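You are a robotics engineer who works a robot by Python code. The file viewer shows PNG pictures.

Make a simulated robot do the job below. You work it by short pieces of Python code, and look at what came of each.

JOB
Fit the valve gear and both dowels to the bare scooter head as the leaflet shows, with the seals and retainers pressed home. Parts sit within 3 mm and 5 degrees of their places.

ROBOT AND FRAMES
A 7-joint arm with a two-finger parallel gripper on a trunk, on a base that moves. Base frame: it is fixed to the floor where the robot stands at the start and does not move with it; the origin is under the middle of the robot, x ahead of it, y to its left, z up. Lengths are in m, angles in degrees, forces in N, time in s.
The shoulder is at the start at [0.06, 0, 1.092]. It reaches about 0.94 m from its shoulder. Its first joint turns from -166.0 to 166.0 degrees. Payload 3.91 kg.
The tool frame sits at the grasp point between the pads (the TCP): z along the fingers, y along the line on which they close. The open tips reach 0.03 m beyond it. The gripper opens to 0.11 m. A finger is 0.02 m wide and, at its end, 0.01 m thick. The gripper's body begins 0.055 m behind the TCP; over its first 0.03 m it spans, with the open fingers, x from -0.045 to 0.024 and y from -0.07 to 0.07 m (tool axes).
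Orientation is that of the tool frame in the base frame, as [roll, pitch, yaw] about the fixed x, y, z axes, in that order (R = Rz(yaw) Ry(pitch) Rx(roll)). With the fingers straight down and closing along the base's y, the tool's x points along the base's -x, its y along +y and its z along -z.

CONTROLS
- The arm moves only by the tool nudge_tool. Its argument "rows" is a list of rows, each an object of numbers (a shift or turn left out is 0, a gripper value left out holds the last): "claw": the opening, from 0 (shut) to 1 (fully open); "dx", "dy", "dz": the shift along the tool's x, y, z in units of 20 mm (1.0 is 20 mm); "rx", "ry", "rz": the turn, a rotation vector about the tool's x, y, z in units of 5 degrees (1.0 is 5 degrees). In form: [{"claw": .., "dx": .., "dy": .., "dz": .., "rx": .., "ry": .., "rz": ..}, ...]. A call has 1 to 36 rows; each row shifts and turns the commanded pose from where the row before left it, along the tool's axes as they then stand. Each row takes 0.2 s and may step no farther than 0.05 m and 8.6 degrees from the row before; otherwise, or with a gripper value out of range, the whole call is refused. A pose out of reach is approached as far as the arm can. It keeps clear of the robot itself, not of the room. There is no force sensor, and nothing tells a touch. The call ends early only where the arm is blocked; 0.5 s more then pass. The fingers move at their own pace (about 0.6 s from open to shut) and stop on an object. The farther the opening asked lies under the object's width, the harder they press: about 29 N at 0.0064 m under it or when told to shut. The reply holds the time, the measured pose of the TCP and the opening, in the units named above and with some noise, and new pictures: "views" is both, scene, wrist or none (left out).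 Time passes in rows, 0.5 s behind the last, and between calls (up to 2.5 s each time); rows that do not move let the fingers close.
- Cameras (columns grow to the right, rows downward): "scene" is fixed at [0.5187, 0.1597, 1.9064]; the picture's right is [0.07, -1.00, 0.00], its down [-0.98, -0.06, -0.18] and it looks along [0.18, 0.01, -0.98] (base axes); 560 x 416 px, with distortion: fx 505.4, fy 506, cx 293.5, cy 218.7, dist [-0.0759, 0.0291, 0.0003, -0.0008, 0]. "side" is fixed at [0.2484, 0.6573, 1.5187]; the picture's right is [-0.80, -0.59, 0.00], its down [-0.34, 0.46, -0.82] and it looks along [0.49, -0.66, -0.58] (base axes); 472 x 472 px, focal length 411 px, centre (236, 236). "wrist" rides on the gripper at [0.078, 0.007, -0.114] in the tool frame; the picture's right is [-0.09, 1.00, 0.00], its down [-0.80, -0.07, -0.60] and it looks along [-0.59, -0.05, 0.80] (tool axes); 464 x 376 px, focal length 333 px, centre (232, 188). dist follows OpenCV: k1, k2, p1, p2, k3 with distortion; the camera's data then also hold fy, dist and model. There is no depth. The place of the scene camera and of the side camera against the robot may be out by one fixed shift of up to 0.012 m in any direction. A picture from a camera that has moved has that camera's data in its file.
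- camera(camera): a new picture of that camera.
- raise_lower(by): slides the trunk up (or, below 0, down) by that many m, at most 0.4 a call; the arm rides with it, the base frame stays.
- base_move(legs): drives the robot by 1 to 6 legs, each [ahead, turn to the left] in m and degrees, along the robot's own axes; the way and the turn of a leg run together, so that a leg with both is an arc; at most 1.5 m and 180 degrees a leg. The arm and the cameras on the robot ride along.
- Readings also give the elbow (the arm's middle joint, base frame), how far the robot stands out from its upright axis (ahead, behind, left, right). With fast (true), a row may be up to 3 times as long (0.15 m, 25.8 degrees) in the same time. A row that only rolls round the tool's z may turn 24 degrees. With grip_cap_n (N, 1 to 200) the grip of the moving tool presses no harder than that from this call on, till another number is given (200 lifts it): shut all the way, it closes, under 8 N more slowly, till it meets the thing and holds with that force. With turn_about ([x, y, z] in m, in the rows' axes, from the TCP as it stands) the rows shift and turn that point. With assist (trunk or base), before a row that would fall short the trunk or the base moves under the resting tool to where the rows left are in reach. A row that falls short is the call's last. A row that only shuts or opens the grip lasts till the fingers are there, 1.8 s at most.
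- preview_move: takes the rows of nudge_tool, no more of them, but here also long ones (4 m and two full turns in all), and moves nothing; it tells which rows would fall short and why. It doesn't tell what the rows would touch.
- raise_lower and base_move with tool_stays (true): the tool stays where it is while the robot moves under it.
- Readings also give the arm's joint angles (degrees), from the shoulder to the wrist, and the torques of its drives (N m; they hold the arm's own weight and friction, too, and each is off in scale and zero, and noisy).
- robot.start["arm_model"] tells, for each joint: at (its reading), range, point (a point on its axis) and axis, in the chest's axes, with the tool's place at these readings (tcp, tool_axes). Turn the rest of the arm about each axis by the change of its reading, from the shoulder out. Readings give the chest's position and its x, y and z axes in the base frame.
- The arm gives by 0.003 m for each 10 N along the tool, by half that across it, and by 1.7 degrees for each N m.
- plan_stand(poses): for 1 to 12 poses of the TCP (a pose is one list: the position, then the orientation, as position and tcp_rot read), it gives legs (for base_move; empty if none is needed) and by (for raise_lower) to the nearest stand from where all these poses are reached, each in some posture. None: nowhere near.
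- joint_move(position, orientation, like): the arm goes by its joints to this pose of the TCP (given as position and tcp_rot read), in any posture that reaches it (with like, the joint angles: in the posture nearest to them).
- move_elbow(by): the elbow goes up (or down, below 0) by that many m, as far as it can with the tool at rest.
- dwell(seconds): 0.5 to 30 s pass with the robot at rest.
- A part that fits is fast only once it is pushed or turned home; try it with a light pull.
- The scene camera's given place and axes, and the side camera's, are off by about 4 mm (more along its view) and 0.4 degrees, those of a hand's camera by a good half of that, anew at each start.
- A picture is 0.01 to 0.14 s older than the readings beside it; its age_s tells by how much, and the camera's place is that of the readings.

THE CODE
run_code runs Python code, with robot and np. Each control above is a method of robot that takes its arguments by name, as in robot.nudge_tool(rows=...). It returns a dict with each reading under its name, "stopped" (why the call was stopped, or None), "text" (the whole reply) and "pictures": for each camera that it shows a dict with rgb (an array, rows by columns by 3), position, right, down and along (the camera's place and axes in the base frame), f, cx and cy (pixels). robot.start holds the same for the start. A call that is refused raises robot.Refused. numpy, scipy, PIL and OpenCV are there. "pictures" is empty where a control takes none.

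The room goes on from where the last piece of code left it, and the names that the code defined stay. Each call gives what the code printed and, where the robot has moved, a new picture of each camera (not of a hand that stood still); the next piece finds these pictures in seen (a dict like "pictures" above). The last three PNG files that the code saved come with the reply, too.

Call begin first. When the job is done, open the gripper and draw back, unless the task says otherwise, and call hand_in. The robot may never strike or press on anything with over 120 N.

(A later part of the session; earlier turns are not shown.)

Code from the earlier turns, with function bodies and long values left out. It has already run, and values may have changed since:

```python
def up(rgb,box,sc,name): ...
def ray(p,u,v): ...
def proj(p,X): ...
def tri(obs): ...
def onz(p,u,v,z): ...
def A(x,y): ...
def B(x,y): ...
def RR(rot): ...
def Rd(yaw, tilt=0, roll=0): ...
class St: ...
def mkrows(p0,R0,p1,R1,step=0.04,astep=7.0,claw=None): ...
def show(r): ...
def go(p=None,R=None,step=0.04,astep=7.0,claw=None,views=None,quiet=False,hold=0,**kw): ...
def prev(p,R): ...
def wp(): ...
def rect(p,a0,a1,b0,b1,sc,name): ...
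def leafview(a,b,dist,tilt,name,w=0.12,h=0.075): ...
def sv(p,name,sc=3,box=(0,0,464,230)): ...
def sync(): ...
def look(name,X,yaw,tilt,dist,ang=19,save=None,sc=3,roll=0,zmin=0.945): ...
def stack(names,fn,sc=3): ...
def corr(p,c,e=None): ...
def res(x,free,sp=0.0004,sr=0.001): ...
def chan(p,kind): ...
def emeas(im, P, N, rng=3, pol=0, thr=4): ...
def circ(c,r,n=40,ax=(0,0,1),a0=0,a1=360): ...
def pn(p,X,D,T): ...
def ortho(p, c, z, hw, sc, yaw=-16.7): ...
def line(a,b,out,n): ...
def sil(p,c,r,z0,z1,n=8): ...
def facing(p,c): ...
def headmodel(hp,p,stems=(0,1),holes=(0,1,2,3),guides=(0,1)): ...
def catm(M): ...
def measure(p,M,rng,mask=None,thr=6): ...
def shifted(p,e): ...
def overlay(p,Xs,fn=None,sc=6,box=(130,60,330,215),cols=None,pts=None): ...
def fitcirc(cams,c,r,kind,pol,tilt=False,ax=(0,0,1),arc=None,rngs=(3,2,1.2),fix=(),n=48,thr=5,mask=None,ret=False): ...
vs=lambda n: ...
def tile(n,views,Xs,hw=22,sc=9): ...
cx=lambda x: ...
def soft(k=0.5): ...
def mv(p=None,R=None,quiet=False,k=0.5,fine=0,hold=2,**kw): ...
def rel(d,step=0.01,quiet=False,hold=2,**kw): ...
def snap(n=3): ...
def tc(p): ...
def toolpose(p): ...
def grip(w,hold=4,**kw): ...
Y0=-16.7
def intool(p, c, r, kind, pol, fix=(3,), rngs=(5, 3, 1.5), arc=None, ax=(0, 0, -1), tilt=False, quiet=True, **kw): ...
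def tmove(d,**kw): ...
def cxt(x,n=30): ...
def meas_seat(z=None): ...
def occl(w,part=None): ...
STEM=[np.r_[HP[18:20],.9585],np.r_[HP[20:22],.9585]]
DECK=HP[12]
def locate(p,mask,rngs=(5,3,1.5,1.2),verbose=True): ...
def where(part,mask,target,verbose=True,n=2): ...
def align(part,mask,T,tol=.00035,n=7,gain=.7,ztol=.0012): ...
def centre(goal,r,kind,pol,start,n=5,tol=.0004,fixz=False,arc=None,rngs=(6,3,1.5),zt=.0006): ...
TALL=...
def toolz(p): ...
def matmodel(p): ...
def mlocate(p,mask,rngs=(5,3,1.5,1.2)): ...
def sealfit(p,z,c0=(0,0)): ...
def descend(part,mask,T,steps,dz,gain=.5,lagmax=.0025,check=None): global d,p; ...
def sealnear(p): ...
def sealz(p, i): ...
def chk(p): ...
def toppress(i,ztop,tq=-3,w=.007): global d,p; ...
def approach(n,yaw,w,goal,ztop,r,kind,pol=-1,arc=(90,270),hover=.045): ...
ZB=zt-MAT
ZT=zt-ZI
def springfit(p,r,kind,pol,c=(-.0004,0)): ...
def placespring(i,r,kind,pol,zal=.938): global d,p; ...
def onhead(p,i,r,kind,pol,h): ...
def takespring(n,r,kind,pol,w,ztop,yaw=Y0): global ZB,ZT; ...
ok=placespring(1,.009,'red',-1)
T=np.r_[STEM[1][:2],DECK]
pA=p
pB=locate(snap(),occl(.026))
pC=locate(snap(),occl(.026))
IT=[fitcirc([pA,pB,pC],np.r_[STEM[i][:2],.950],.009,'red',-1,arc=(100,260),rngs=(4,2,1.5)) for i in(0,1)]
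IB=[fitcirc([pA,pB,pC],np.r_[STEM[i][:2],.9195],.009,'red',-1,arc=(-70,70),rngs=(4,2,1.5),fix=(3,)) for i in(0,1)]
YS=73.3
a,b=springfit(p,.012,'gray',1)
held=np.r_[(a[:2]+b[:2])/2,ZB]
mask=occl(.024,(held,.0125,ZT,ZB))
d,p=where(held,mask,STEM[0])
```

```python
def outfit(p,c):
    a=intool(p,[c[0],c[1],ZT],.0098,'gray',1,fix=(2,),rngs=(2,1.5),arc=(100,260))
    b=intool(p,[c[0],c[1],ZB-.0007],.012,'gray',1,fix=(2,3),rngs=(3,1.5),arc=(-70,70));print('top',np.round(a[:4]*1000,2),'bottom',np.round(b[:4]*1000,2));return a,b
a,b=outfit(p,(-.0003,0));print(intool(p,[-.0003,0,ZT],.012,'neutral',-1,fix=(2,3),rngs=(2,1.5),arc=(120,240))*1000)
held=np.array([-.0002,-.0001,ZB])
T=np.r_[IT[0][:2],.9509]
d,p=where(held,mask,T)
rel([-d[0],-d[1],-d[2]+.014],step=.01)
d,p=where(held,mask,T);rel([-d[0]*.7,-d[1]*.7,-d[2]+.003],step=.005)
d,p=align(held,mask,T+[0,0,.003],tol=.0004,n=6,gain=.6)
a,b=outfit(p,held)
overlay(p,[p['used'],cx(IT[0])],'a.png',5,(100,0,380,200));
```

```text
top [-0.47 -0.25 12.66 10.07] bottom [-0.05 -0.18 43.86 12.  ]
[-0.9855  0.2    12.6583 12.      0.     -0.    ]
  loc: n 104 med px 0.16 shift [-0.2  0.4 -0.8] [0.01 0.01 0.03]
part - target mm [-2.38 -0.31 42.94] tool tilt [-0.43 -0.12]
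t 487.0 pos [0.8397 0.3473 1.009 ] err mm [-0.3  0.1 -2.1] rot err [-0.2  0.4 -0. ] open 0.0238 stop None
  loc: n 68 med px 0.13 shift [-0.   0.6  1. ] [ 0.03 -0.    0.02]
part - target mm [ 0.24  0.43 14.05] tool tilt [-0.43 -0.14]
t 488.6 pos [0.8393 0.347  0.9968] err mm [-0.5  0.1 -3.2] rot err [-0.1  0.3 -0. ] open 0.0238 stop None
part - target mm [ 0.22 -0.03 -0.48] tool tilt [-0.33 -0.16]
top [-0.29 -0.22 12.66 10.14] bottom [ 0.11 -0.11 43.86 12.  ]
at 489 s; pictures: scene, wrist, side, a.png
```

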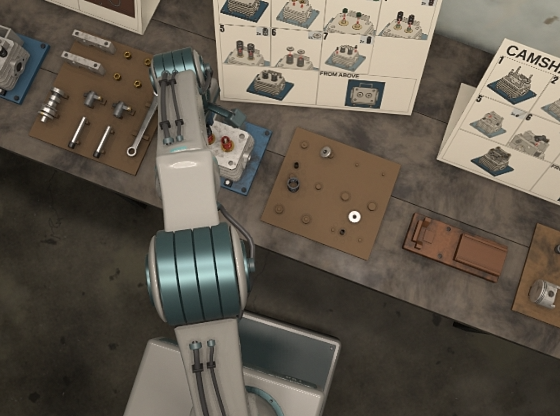

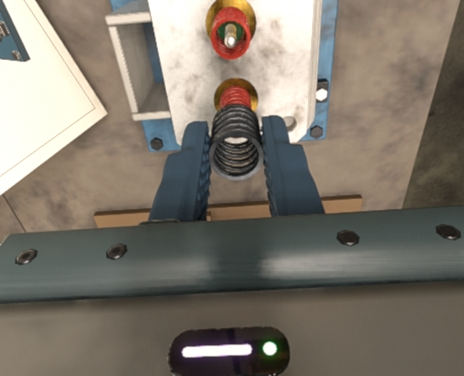

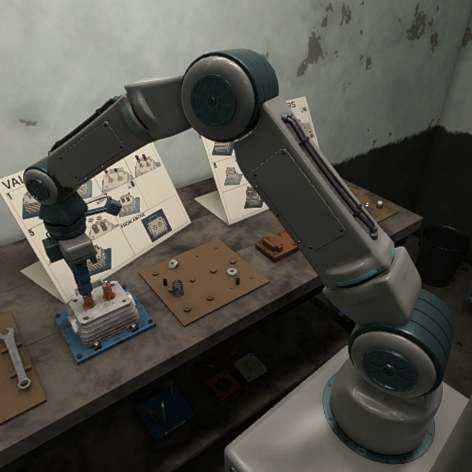

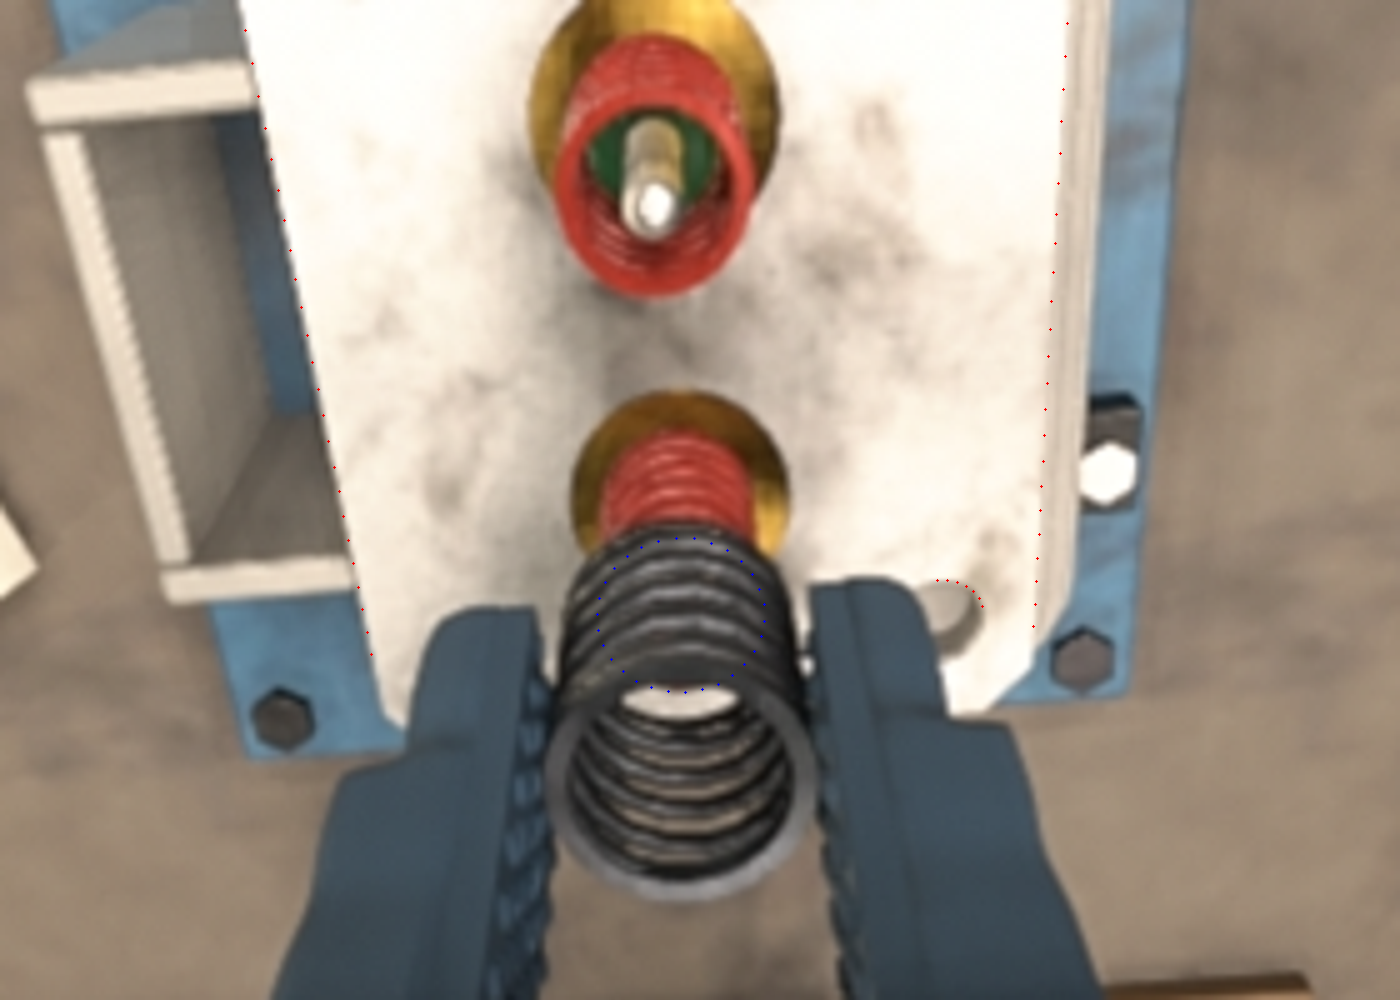

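```python
SE=[fitcirc([pA,pB,pC],np.r_[STEM[i][:2],DECK+.001],.0135,'blue',1,arc=(-90,90),fix=(2,),rngs=(3,1.5)) for i in(0,1)]
_hm=headmodel
EXTRA=[(SE[0],'blue',1,(-75,75)),(SE[1],'blue',1,(-75,75))]
def headmodel(hp,p,**k):
    M=_hm(hp,p,**k)
    for x,kind,pol,arc in EXTRA:
        a=facing(p,x);M.append((circ(x[:3],x[3],22,a0=a+arc[0],a1=a+arc[1]),kind,pol))
    return M
TALL=[]
def talls(r0,r1,h=.953): return [(STEM[0],r0-.002,DECK+.012,h),(STEM[1],r1-.002,DECK+.012,h)]
TALL=talls(.0105,.0105)
d,p=where(held,mask,T)
a0,b0=outfit(p,held)
def chk(p):
    a,b=outfit(p,held);return abs(a[0]-a0[0])<.0008
ok=descend(held,mask,T,5,.0015,gain=.5,lagmax=.002,check=chk);print(ok)
overlay(p,[p['used'],cx(IT[0])],'a.png',5,(100,0,380,200));
```

```text
c [837.9  346.78 918.24] r 13.64 tilt [0. 0.] med px 0.13 144
c [825.26 306.8  918.24] r 13.47 tilt [0. 0.] med px 0.12 144
  loc: n 87 med px 0.17 shift [ 0.1 -0.   0.2] [ 0.01 -0.01 -0.08]
part - target mm [ 0.2  -0.17  2.57] tool tilt [-0.33 -0.16]
top [-0.31 -0.22 12.66 10.12] bottom [ 0.08 -0.12 43.86 12.  ]
part - target mm [0.3  0.95 1.38] tool tilt [-0.41 -0.16]
     lag mm 0.3 [0.09, -19.7, 1.69, -7.14, -0.05, 0.14, 0.05] 0.0238
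top [-0.33 -0.23 12.66 10.1 ] bottom [ 0.14 -0.17 43.86 12.  ]
part - target mm [0.42 0.1  0.02] tool tilt [-0.33 -0.15]
     lag mm 0.4 [-0.36, -19.17, 1.18, -7.17, -0.01, 0.14, 0.11] 0.0238
top [-0.3  -0.21 12.66 10.12] bottom [-0.02 -0.11 43.86 12.  ]
part - target mm [-0.37  0.25 -1.15] tool tilt [-0.45 -0.23]
     lag mm 0.8 [-0.2, -19.4, 1.55, -7.47, -0.07, 0.05, 0.09] 0.0238
top [-0.3  -0.22 12.66 10.12] bottom [ 0.11 -0.14 43.86 12.  ]
part - target mm [ 0.75  0.39 -2.37] tool tilt [-0.45 -0.17]
     lag mm 1.1 [0.49, -19.56, 1.35, -7.55, 0.03, 0.07, 0.16] 0.0238
top [-0.31 -0.22 12.66 10.12] bottom [ 0.08 -0.15 43.86 12.  ]
part - target mm [-0.18  0.48 -4.49] tool tilt [-0.44 -0.18]
     lag mm 0.4 [0.05, -19.34, 1.91, -7.59, -0.12, 0.11, 0.06] 0.0238
top [-0.31 -0.22 12.66 10.12] bottom [ 0.03 -0.14 43.86 12.  ]
True
at 496 s; pictures: scene, wrist, side, a.png
```

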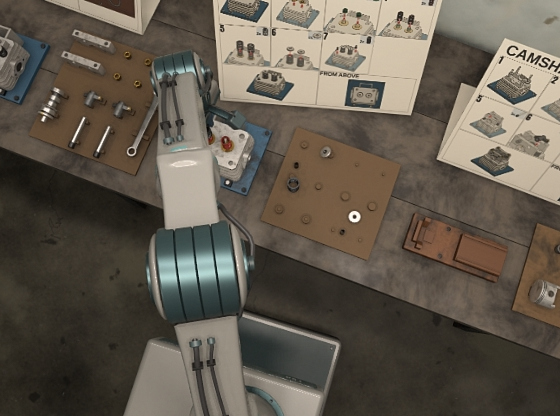

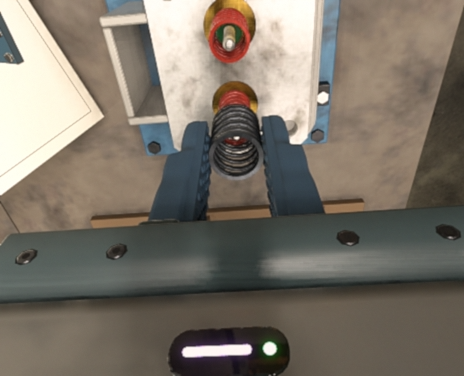

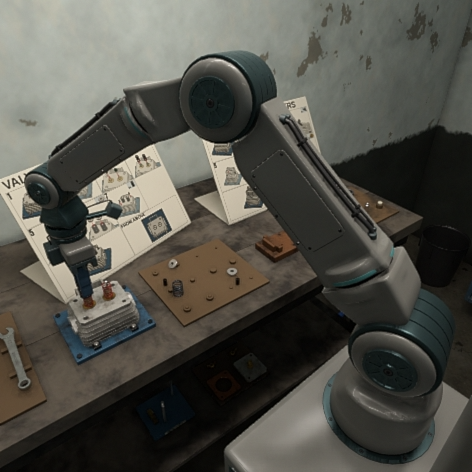

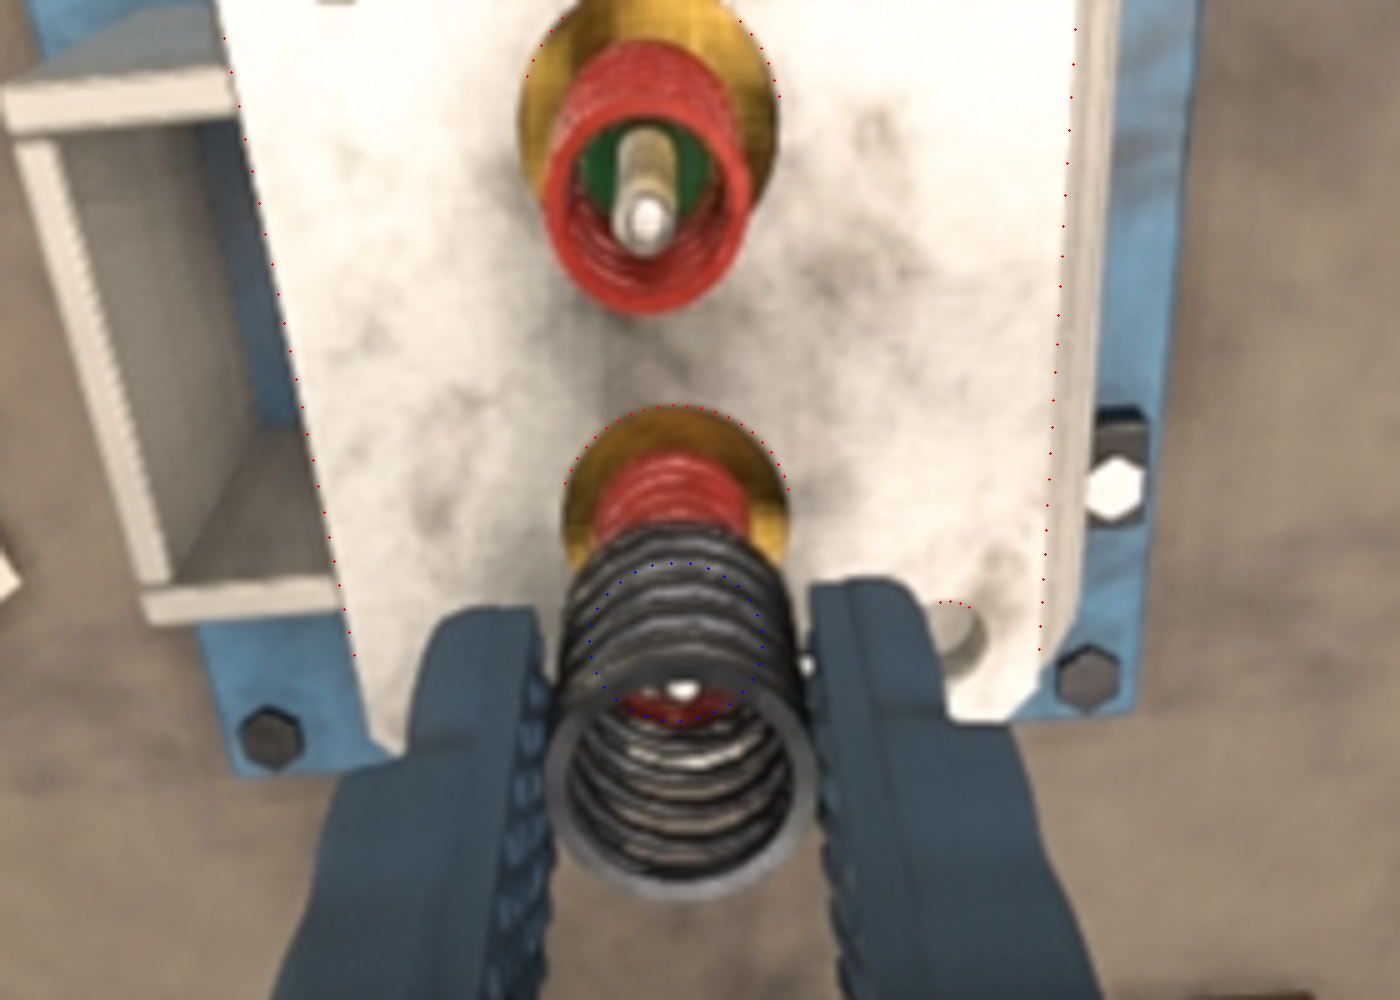

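```python
T=np.r_[STEM[0][:2],DECK]
def lowerout(T):
    global d,p
    d,p=where(held,mask,T)
    n=int(np.ceil((d[2]-.0045)/.004))
    ok=descend(held,mask,T,n,(d[2]-.0045)/n,gain=.4,lagmax=.0025,check=chk)
    if ok:
        d,p=align(held,mask,T+[0,0,.004],tol=.00045,n=3,gain=.5)
        d,p=where(held,mask,T)
        descend(held,mask,T,4,.0012,gain=.3,lagmax=.0014,check=chk)
    return ok
print(lowerout(T))
overlay(p,[p['used']],'a.png',5,(100,0,380,200));
```

```text
loc: n 83 med px 0.13 shift [-0.5  0.8 -0. ] [ 0.02  0.01 -0.05]
part - target mm [ 0.36  0.16 29.15] tool tilt [-0.44 -0.18]
part - target mm [ 0.68 -0.9  26.43] tool tilt [-0.53 -0.21]
     lag mm 0.8 [0.03, -19.44, 0.86, -7.48, -0.06, 0.03, 0.09] 0.0238
top [-0.29 -0.22 12.66 10.13] bottom [ 0.04 -0.15 43.86 12.  ]
part - target mm [-0.11 -0.64 21.71] tool tilt [-0.36 -0.17]
     lag mm -0.4 [0.13, -19.76, 1.32, -7.09, 0.0, 0.12, 0.09] 0.0238
top [-0.31 -0.22 12.66 10.12] bottom [ 0.07 -0.18 43.86 12.  ]
part - target mm [ 0.23 -0.37 18.12] tool tilt [-0.4  -0.19]
     lag mm -0.5 [0.23, -19.57, 1.92, -7.66, -0.08, 0.1, 0.06] 0.0238
top [-0.31 -0.22 12.66 10.11] bottom [ 0.12 -0.17 43.86 12.  ]
part - target mm [-0.05  0.01 14.62] tool tilt [-0.01 -0.18]
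     lag mm -0.4 [-0.13, -19.99, 1.57, -7.17, -0.09, 0.01, 0.04] 0.0238
top [-0.27 -0.23 12.66 10.14] bottom [-0.03 -0.16 43.86 12.  ]
part - target mm [-0.66  0.19 10.63] tool tilt [-0.37 -0.19]
     lag mm -0.9 [0.2, -19.91, 1.4, -7.45, -0.01, 0.05, 0.04] 0.0238
top [-0.28 -0.23 12.66 10.14] bottom [ 0.11 -0.11 43.86 12.  ]
part - target mm [-0.22 -0.67  7.74] tool tilt [-0.45 -0.17]
     lag mm -0.3 [0.13, -19.83, 0.87, -7.32, -0.04, 0.09, 0.11] 0.0238
top [-0.28 -0.22 12.66 10.14] bottom [ 0.05 -0.07 43.86 12.  ]
part - target mm [-1.01  0.53  3.84] tool tilt [-0.28 -0.19]
     lag mm -0.7 [0.05, -19.93, 1.48, -7.95, -0.09, 0.07, 0.01] 0.0238
top [-0.52 -0.25 12.66 10.01] bottom [ 0.26  0.35 43.86 12.  ]
part - target mm [-1.01  0.5  -0.12] tool tilt [-0.28 -0.19]
part - target mm [ 0.26 -0.19 -0.5 ] tool tilt [-0.43 -0.19]
  loc: n 77 med px 0.19 shift [-0.1  0.  -0.2] [-0.   -0.01 -0.06]
part - target mm [ 0.21 -0.24  3.68] tool tilt [-0.43 -0.19]
part - target mm [ 0.32 -0.06  2.44] tool tilt [-0.37 -0.1 ]
     lag mm -0.0 [0.11, -19.89, 0.98, -7.42, -0.03, 0.09, 0.1] 0.0238
top [-0.17 -0.14 12.66 10.24] bottom [ 0.98 -1.24 43.86 12.  ]
part - target mm [0.42 0.   1.87] tool tilt [-0.32 -0.12]
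     lag mm 0.6 [-0.28, -18.74, 1.56, -6.74, 0.01, -0.03, 0.13] 0.0238
top [-0.22 -0.1  12.66 10.23] bottom [ 0.6  -1.22 43.86 12.  ]
part - target mm [-0.18 -0.01  1.83] tool tilt [-0.28 -0.23]
     lag mm 1.8 [0.21, -18.17, 1.36, -6.66, 0.01, 0.07, 0.04] 0.0238
top [-0.41 -0.16 12.66 10.07] bottom [ 0.79  0.91 43.86 12.  ]
True
at 512 s; pictures: scene, wrist, side, a.png
```

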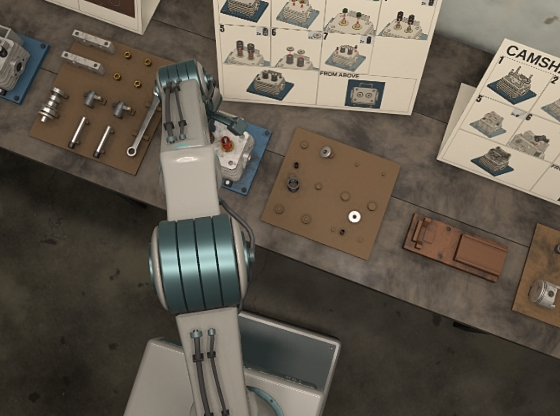

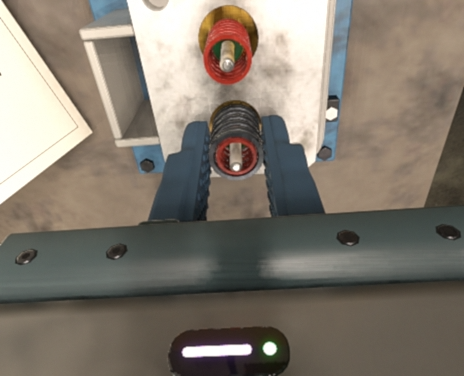

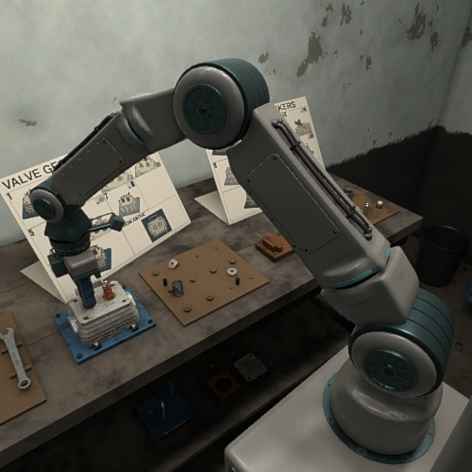

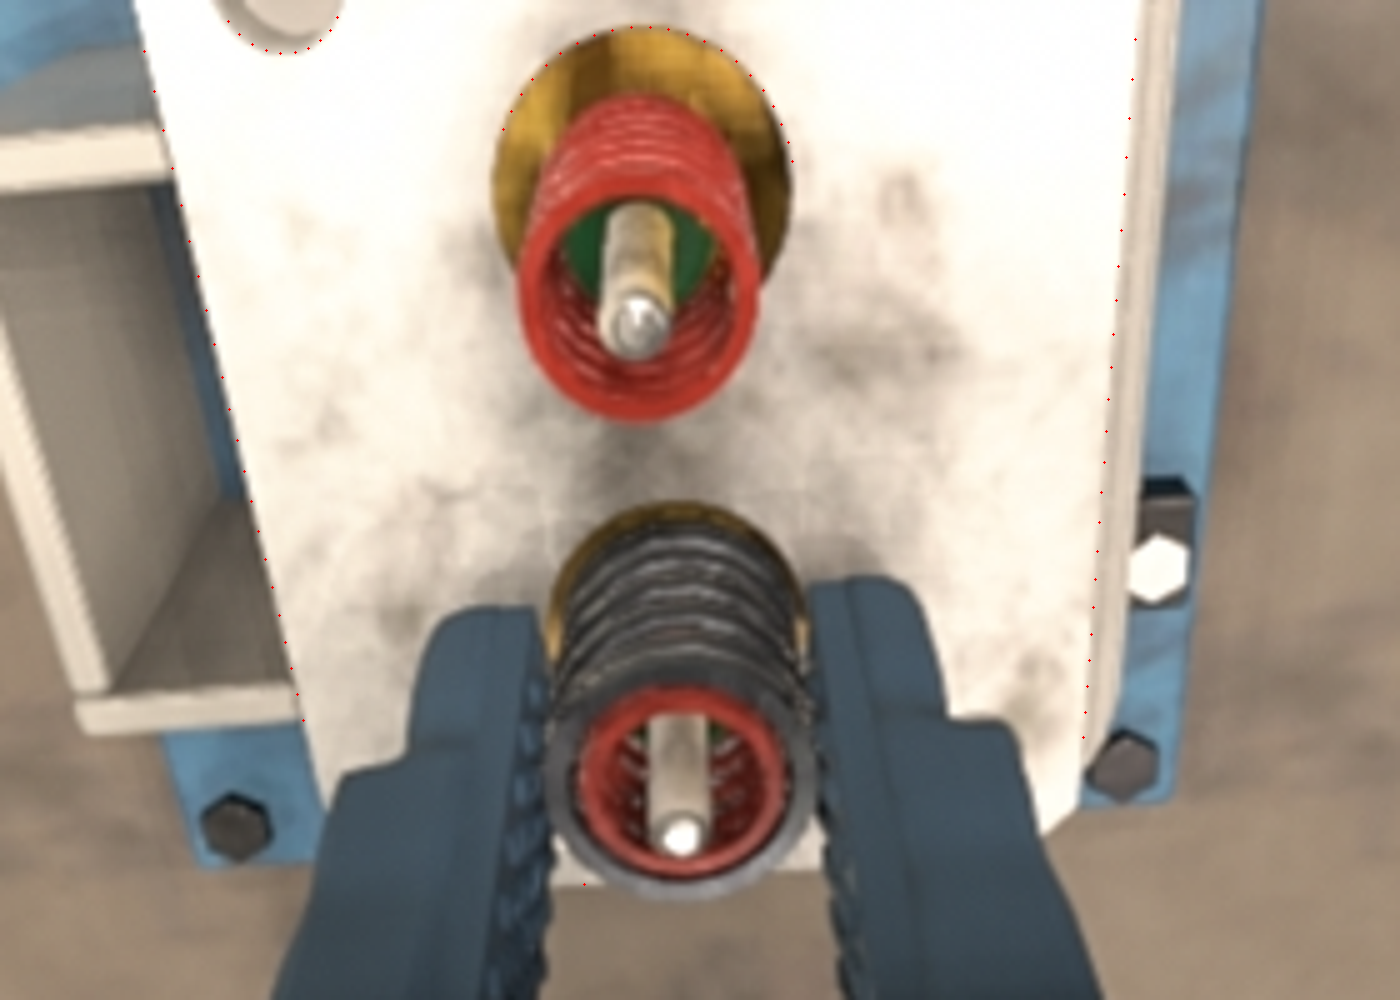

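```python
rel([0,0,.001],quiet=True)
grip(.034);rel([0,0,.025],step=.005);rel([0,0,.045],step=.015)
TALL=talls(.0135,.0105)
p=locate(snap(),occl(.034));overlay(p,[p['used']],'c.png',5,(100,0,380,200))
mv([.79,.22,1.035],Rd(Y0))
takespring('out1',.012,'neutral',-1,.036,.8885)
mv([*STEM[1][:2],1.04],Rd(YS))
p=snap();a,b=outfit(p,(-.0004,0))
held=np.r_[(a[:2]+b[:2])/2,ZB];mask=occl(.024,(held,.0125,ZT,ZB))
T=np.r_[IT[1][:2],.9509]
d,p=where(held,mask,T)
overlay(tc(p),[cxt(a),cxt(b)],'a.png');
```

```text
t 513.9 pos [0.8375 0.3465 0.9628] err mm [-1.8 -0.3 -2.5] rot err [-0.1  0.2 -0. ] open 0.0339 stop None
t 515.4 pos [0.8386 0.3464 0.9891] err mm [-0.7 -0.4 -1.2] rot err [-0.2  0.3 -0.1] open 0.0339 stop None
t 516.7 pos [0.8396 0.3454 1.0325] err mm [ 0.3 -1.4 -2.8] rot err [-0.2  0.3 -0.1] open 0.0339 stop None
  loc: n 142 med px 0.21 shift [-0.7  0.4  0.9] [0.1  0.01 0.04]
t 520.5 pos [0.79   0.2214 1.0349] err mm [ 0.   1.4 -0.1] rot err [ 0.3 -0.3  0.2] open 0.0339 stop None
t 521.5 pos [0.7635 0.1703 1.0346] err mm [-1.   1.3 -0.4] rot err [-0.   0.   0.3] open 0.0361 stop None
t 522.8 pos [0.7636 0.1696 0.9353] err mm [-0.9  0.6  1.8] rot err [-0.2  0.2 -0.3] open 0.0361 stop None
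  mloc: n 32 med px 0.14 shift [ 0.6 -1.  -0. ] [ 0.03 -0.03 -0.1 ]
  in tool [-0.86  0.45 46.5  12.04]
  mloc: n 24 med px 0.18 shift [-0.1  0.4  2.5] [ 0.01 -0.    0.  ]
  in tool [-0.08  1.09 11.47 12.24]
  mloc: n 24 med px 0.16 shift [-0.1  0.4  2.4] [0.01 0.   0.  ]
  in tool [-0.05  1.1  11.49 12.3 ]
  mloc: n 24 med px 0.17 shift [-1.4 -0.1  3.2] [-0.    0.01 -0.  ]
  in tool [-0.95  0.04 12.21 12.29]
t 529.2 pos [0.7645 0.1695 0.8994] err mm [-0.1 -1.4 -0.6] rot err [ 0.1  0.2 -0.1] open 0.0291 stop None
t 531.0 pos [0.7645 0.1696 0.8993] err mm [-0.1 -1.3 -0.7] rot err [-0.   0.2 -0.3] open 0.0244 stop None
[np.float64(0.8985118890196555), np.float64(0.9000071199901749)] [0.7646 0.1709 0.9   ]
t 532.6 pos [0.7637 0.1698 0.912 ] err mm [-0.9 -1.1 -0. ] rot err [-0.   0.2 -0.3] open 0.0244 stop None
t 533.6 pos [0.7656 0.1697 0.9514] err mm [ 1.  -1.2 -0.6] rot err [-0.   0.  -0.2] open 0.0244 stop None
t 534.7 pos [0.767  0.1713 1.0401] err mm [ 2.4  0.4 -1.9] rot err [-0.   0.  -0.2] open 0.0244 stop None
t 537.7 pos [0.8235 0.3055 1.0413] err mm [-2.  -0.8  1.3] rot err [-0.  -0.1 -0. ] open 0.0244 stop None
top [-0.27 -0.09 11.22  9.97] bottom [-0.17 -0.08 42.42 12.  ]
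  loc: n 138 med px 0.21 shift [ 0.2 -0.5 -0.5] [-0.02 -0.   -0.08]
part - target mm [-1.26 -1.02 46.23] tool tilt [ 0.04 -0.12]
at 539 s; pictures: scene, wrist, side, c.png, b.png, a.png
```

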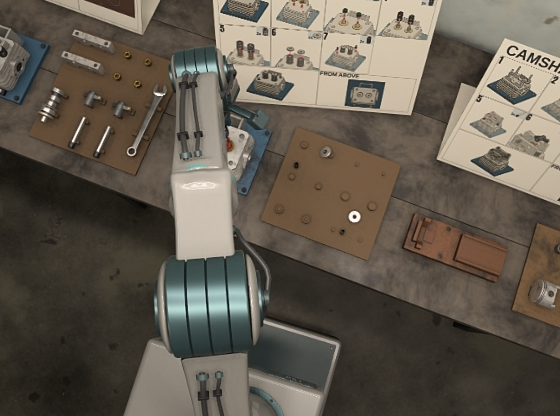

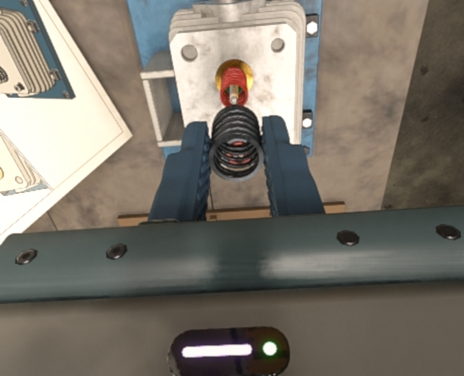

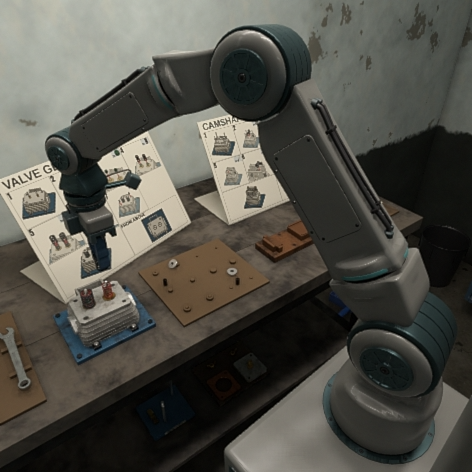

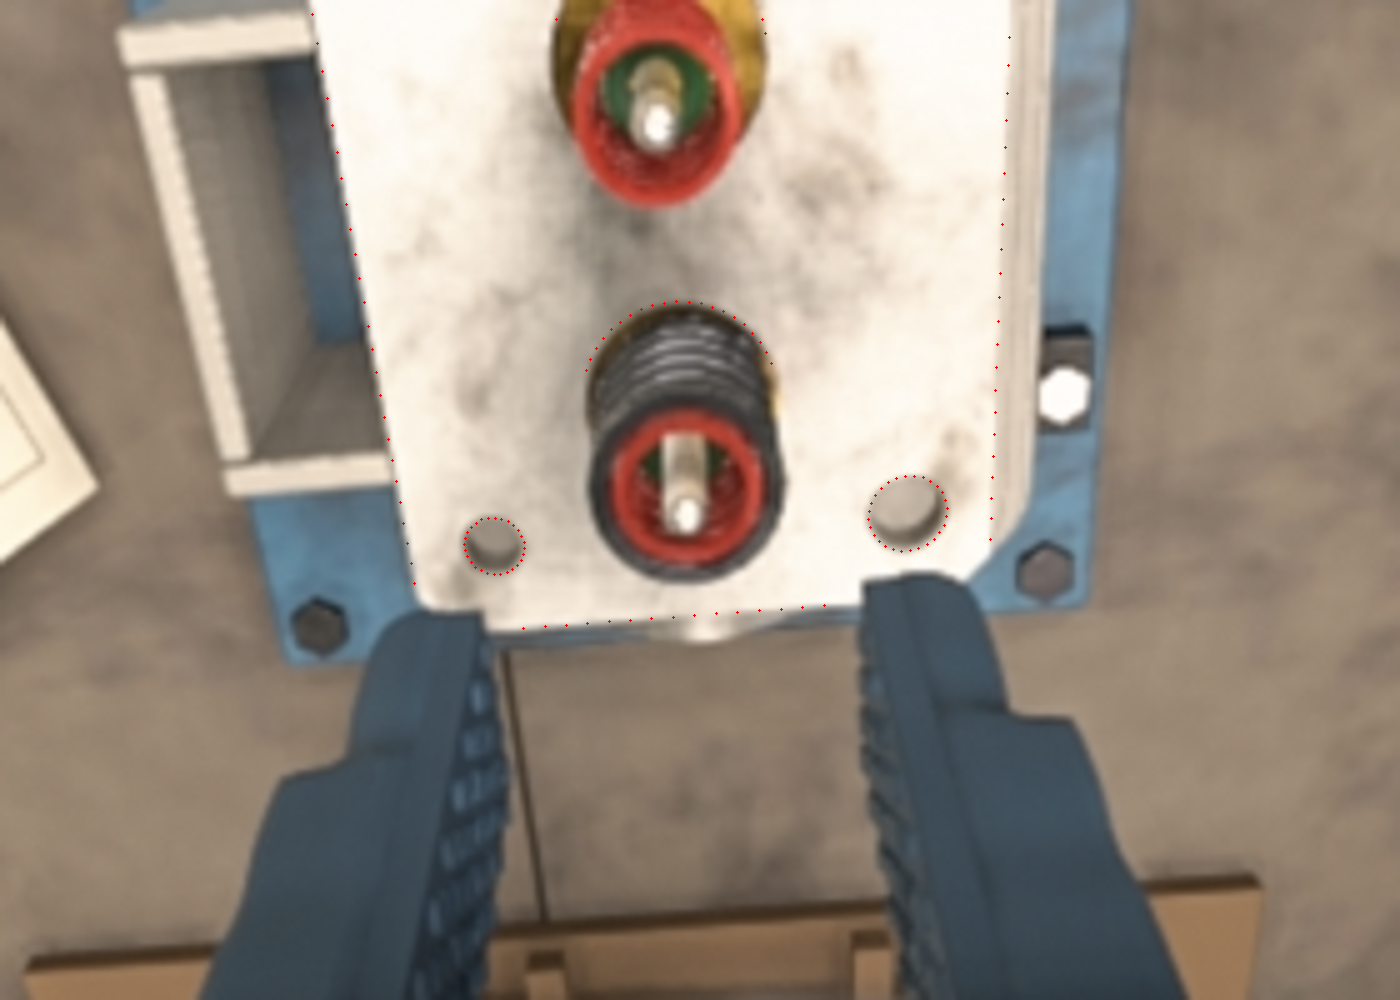

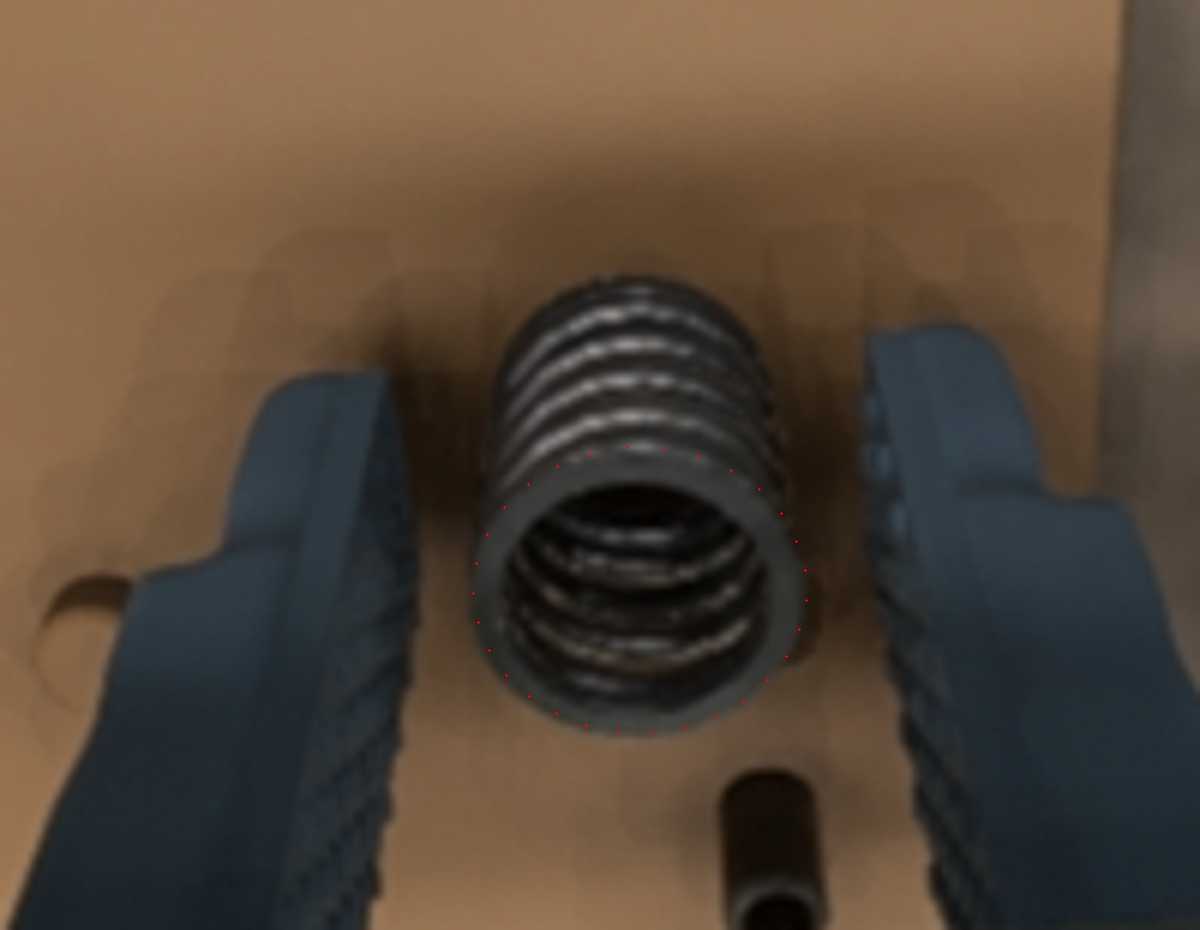

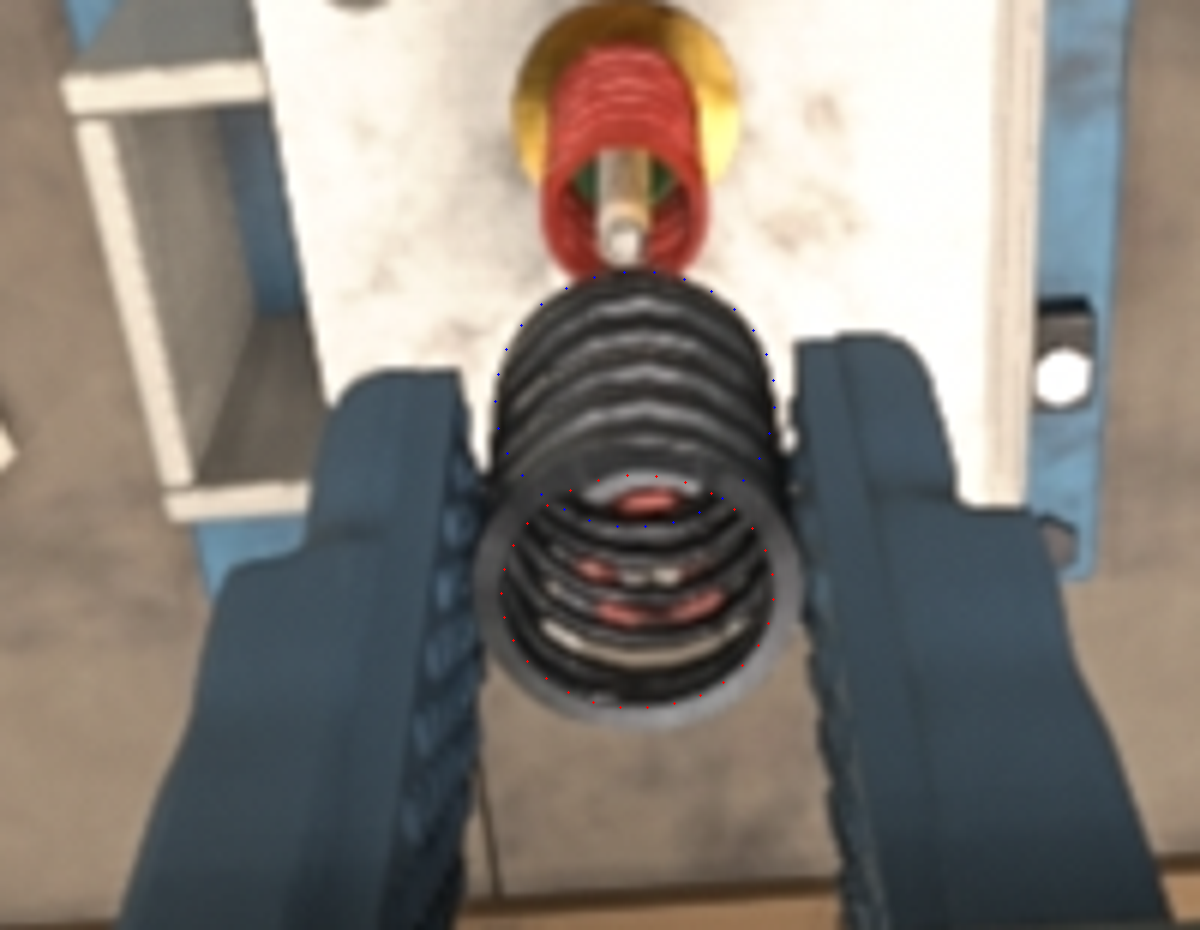

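```python
rel([-d[0],-d[1],-d[2]+.014],step=.01)
d,p=where(held,mask,T);rel([-d[0]*.7,-d[1]*.7,-d[2]+.003],step=.005)
d,p=align(held,mask,T+[0,0,.003],tol=.0004,n=6,gain=.6)
d,p=where(held,mask,T)
a0,b0=outfit(p,held)
def chk(p):
    a=intool(p,[held[0],held[1],ZT],.0098,'gray',1,fix=(2,),rngs=(2,1.5),arc=(100,260));return abs(a[0]-a0[0])<.0008
ok=descend(held,mask,T,5,.0015,gain=.5,lagmax=.002,check=chk);print(ok)
if ok: print(lowerout(np.r_[STEM[1][:2],DECK]))
overlay(p,[p['used']],'a.png',5,(100,0,380,200));
```

```text
t 540.0 pos [0.8257 0.306  1.0075] err mm [-1.  -1.4 -0.3] rot err [-0.  -0.1 -0.1] open 0.0244 stop None
  loc: n 134 med px 0.3 shift [-0.5  0.6  0.4] [ 0.01  0.02 -0.22]
part - target mm [ 0.12 -0.18 13.27] tool tilt [ 0.04 -0.15]
t 541.6 pos [0.8263 0.3066 0.9978] err mm [-0.4 -0.9  0.3] rot err [-0.  -0.1 -0.1] open 0.0244 stop None
part - target mm [ 0.28 -0.84  0.83] tool tilt [ 0.  -0.2]
part - target mm [-0.67  0.22  0.67] tool tilt [-0.03 -0.23]
part - target mm [-0.47 -0.78 -0.38] tool tilt [-0.07 -0.09]
part - target mm [-0.47 -0.78 -0.37] tool tilt [-0.07 -0.08]
part - target mm [ 0.46  0.58 -0.85] tool tilt [ 0.08 -0.22]
part - target mm [-0.43  0.54  0.16] tool tilt [ 0.04 -0.15]
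  loc: n 131 med px 0.31 shift [ 0.5 -0.8  0.5] [-0.03 -0.02 -0.16]
part - target mm [-0.41  0.55  3.03] tool tilt [ 0.04 -0.16]
top [-0.29 -0.09 11.22  9.96] bottom [-0.04 -0.06 42.42 12.  ]
part - target mm [-0.18 -0.2   1.89] tool tilt [ 0.03 -0.18]
     lag mm 0.4 [0.23, -18.79, 0.97, -7.65, -0.14, 0.06, 0.1] 0.0244
part - target mm [ 0.12  0.13 -0.25] tool tilt [-0.02 -0.12]
     lag mm -0.3 [0.02, -19.14, 1.43, -7.21, -0.05, 0.01, 0.02] 0.0244
part - target mm [ 0.05  0.16 -1.  ] tool tilt [ 0.1  -0.13]
     lag mm 0.5 [0.34, -18.81, 1.54, -7.29, -0.04, 0.09, 0.0] 0.0244
part - target mm [ 0.16  0.24 -3.1 ] tool tilt [ 0.08 -0.18]
     lag mm -0.1 [0.39, -18.64, 0.86, -7.24, -0.02, -0.02, 0.04] 0.0244
part - target mm [ 0.4  -0.55 -4.56] tool tilt [ 0.06 -0.08]
     lag mm -0.1 [-0.31, -19.08, 1.27, -7.59, -0.11, 0.13, 0.09] 0.0244
True
  loc: n 130 med px 0.43 shift [-0.   0.4 -0. ] [ 0.   -0.01 -0.04]
part - target mm [ 0.57  0.2  29.18] tool tilt [ 0.06 -0.08]
part - target mm [ 0.02  0.59 25.78] tool tilt [ 0.06 -0.06]
     lag mm 0.1 [0.42, -19.03, 1.34, -7.28, 0.01, 0.07, 0.05] 0.0244
part - target mm [ 0.23  0.8  21.93] tool tilt [ 0.02 -0.2 ]
     lag mm -0.2 [0.37, -19.08, 1.52, -7.38, 0.02, 0.02, 0.03] 0.0244
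part - target mm [ 0.43 -0.04 19.76] tool tilt [-0.05 -0.14]
     lag mm 1.2 [0.02, -18.93, 1.5, -6.97, -0.05, 0.06, 0.05] 0.0244
part - target mm [ 0.57  0.15 16.38] tool tilt [ 0.04 -0.17]
     lag mm 1.3 [-0.08, -18.25, 1.41, -7.56, -0.02, 0.06, 0.14] 0.0244
part - target mm [-0.31 -0.93 11.76] tool tilt [ 0.08 -0.14]
     lag mm 0.2 [0.32, -18.33, 1.31, -7.26, -0.13, 0.09, 0.12] 0.0244
part - target mm [-0.06 -0.56  7.64] tool tilt [ 0.14 -0.19]
     lag mm -0.4 [0.03, -19.07, 1.12, -7.01, -0.1, 0.16, 0.08] 0.0244
part - target mm [-0.89 -0.78  4.17] tool tilt [-0.1  -0.14]
     lag mm -0.3 [0.17, -18.87, 1.02, -7.0, -0.03, 0.08, 0.14] 0.0244
part - target mm [-0.85 -0.76  0.16] tool tilt [-0.1  -0.13]
part - target mm [0.04 0.44 0.02] tool tilt [ 0.06 -0.17]
  loc: n 120 med px 0.36 shift [-0.2  0.4  0.3] [ 0.   -0.01 -0.09]
part - target mm [0.04 0.44 4.07] tool tilt [ 0.06 -0.17]
part - target mm [0.18 0.62 2.86] tool tilt [ 0.04 -0.19]
     lag mm -0.0 [0.36, -19.2, 1.29, -7.69, 0.01, 0.16, 0.02] 0.0244
part - target mm [0.25 0.22 2.78] tool tilt [ 0.02 -0.16]
     lag mm 1.1 [0.43, -17.89, 0.44, -6.47, -0.19, 0.03, 0.0] 0.0244
part - target mm [0.22 0.15 2.92] tool tilt [-0.   -0.21]
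     lag mm 2.5 [0.11, -16.74, 0.97, -6.14, -0.02, -0.06, 0.06] 0.0244
True
at 571 s; pictures: scene, wrist, side, a.png
```

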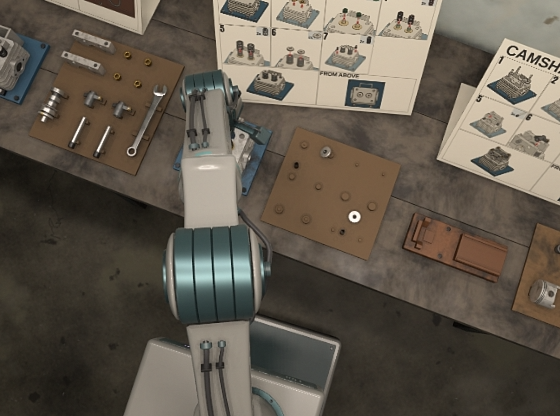

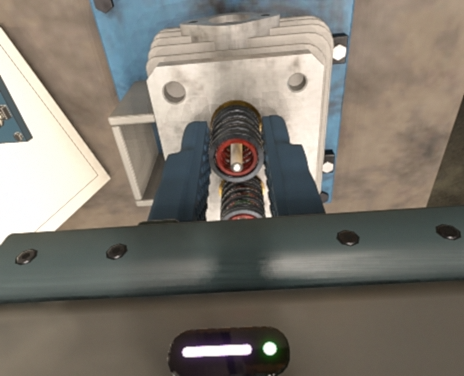

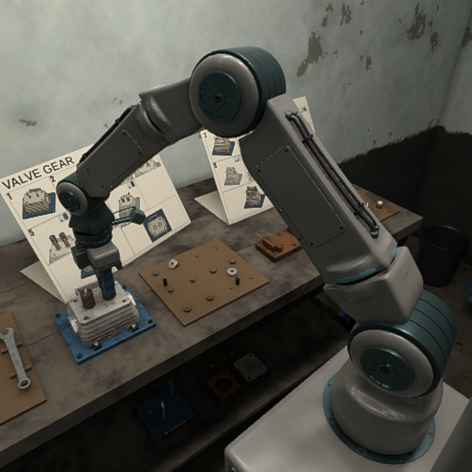

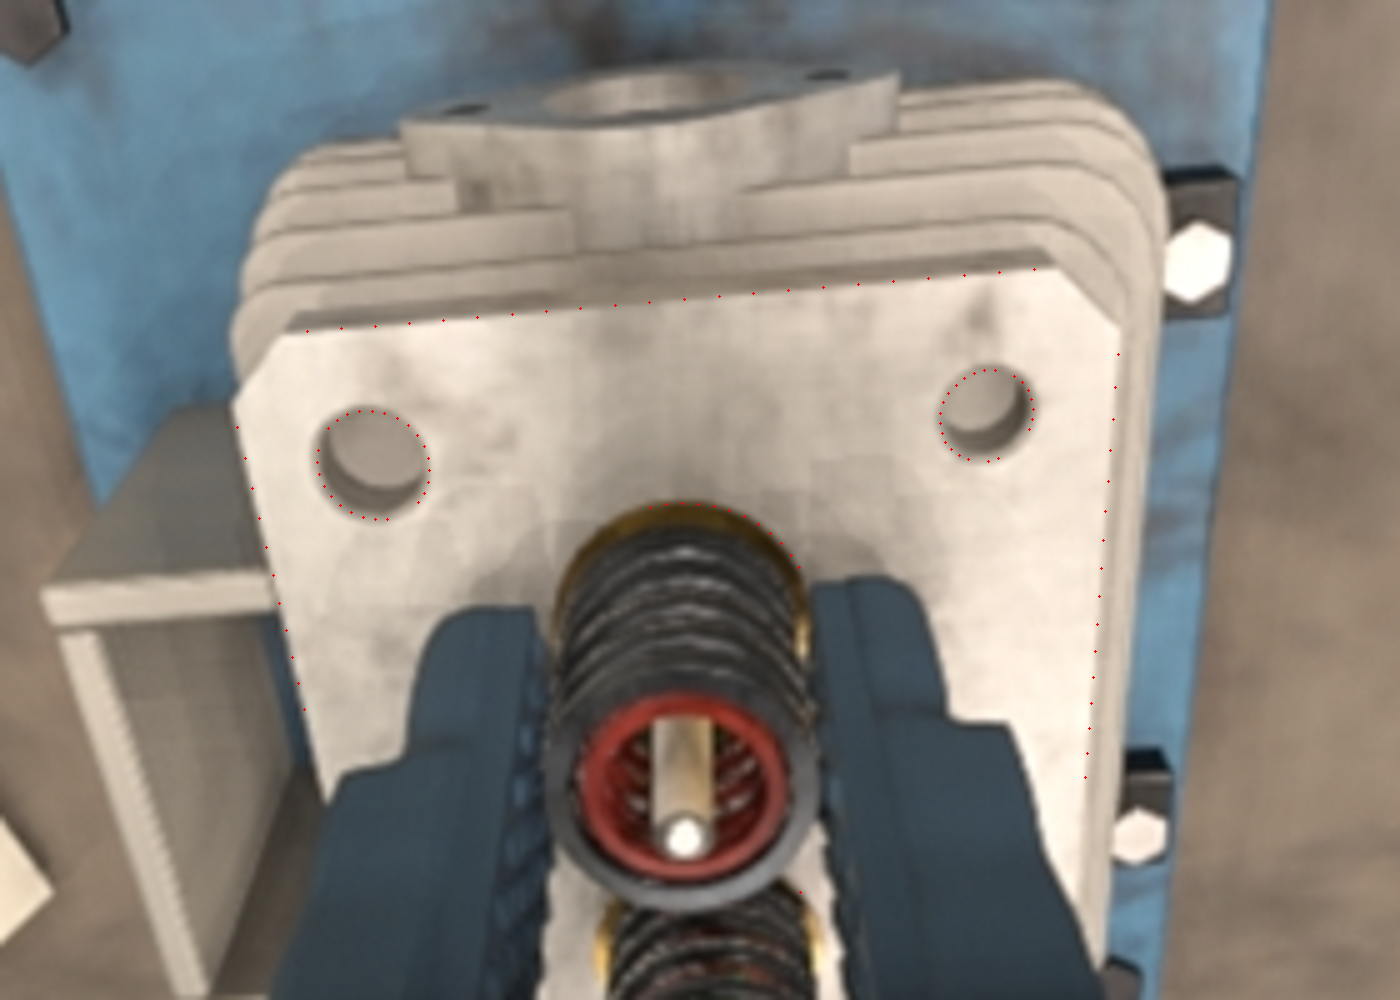

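```python
rel([0,0,.002],quiet=True)
grip(.034);rel([0,0,.025],step=.005);rel([0,0,.045],step=.015)
TALL=talls(.0135,.0135)
pB=locate(snap(),occl(.034))
mv([.83,.325,1.04],Rd(30,5));pC=locate(snap(),occl(.034))
mv([.831,.327,1.035],Rd(Y0));pA=locate(snap(),occl(.034))
IT=[fitcirc([pA,pB,pC],np.r_[STEM[i][:2],.951],.009,'red',-1,rngs=(3,2,1.5)) for i in(0,1)]
OT=[fitcirc([pA,pB,pC],np.r_[STEM[i][:2],.951],.012,'gray',1,arc=(100,260),rngs=(2.5,1.5)) for i in(0,1)]
overlay(pA,[pA['used']]+[cx(k) for k in IT+OT],'a.png',5,(100,0,380,200));
```

```text
t 573.0 pos [0.8256 0.3065 0.9628] err mm [-1.4 -1.4 -0.5] rot err [-0.  -0.1 -0.1] open 0.0344 stop None
t 574.5 pos [0.8269 0.3067 0.9877] err mm [-0.1 -1.2 -0.6] rot err [-0.  -0.1 -0.1] open 0.0344 stop None
t 575.6 pos [0.8263 0.307  1.0342] err mm [-0.7 -0.9  0.9] rot err [-0.  -0.1 -0.1] open 0.0344 stop None
  loc: n 167 med px 0.19 shift [-0.1 -0.1  0.4] [-0.03  0.01 -0.13]
t 578.4 pos [0.829  0.3227 1.0396] err mm [-1.  -2.3 -0.4] rot err [-0.1  0.2  0.3] open 0.0344 stop None
  loc: n 189 med px 0.19 shift [-0.5  0.1 -0.5] [-0.01  0.01 -0.08]
t 580.8 pos [0.829  0.3274 1.0354] err mm [-2.   0.4  0.4] rot err [ 0.2  0.2 -0.4] open 0.0344 stop None
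  loc: n 196 med px 0.17 shift [ 0.1 -0.1 -0. ] [ 0.02  0.01 -0.02]
c [837.48 347.32 950.26] r 9.68 tilt [0. 0.] med px 0.27 144
c [825.5  306.99 950.6 ] r 9.45 tilt [0. 0.] med px 0.25 144
c [837.59 347.19 950.47] r 12.09 tilt [0. 0.] med px 0.09 124
c [825.97 307.38 950.92] r 12.02 tilt [0. 0.] med px 0.08 139
at 581 s; pictures: scene, wrist, side, a.png
```

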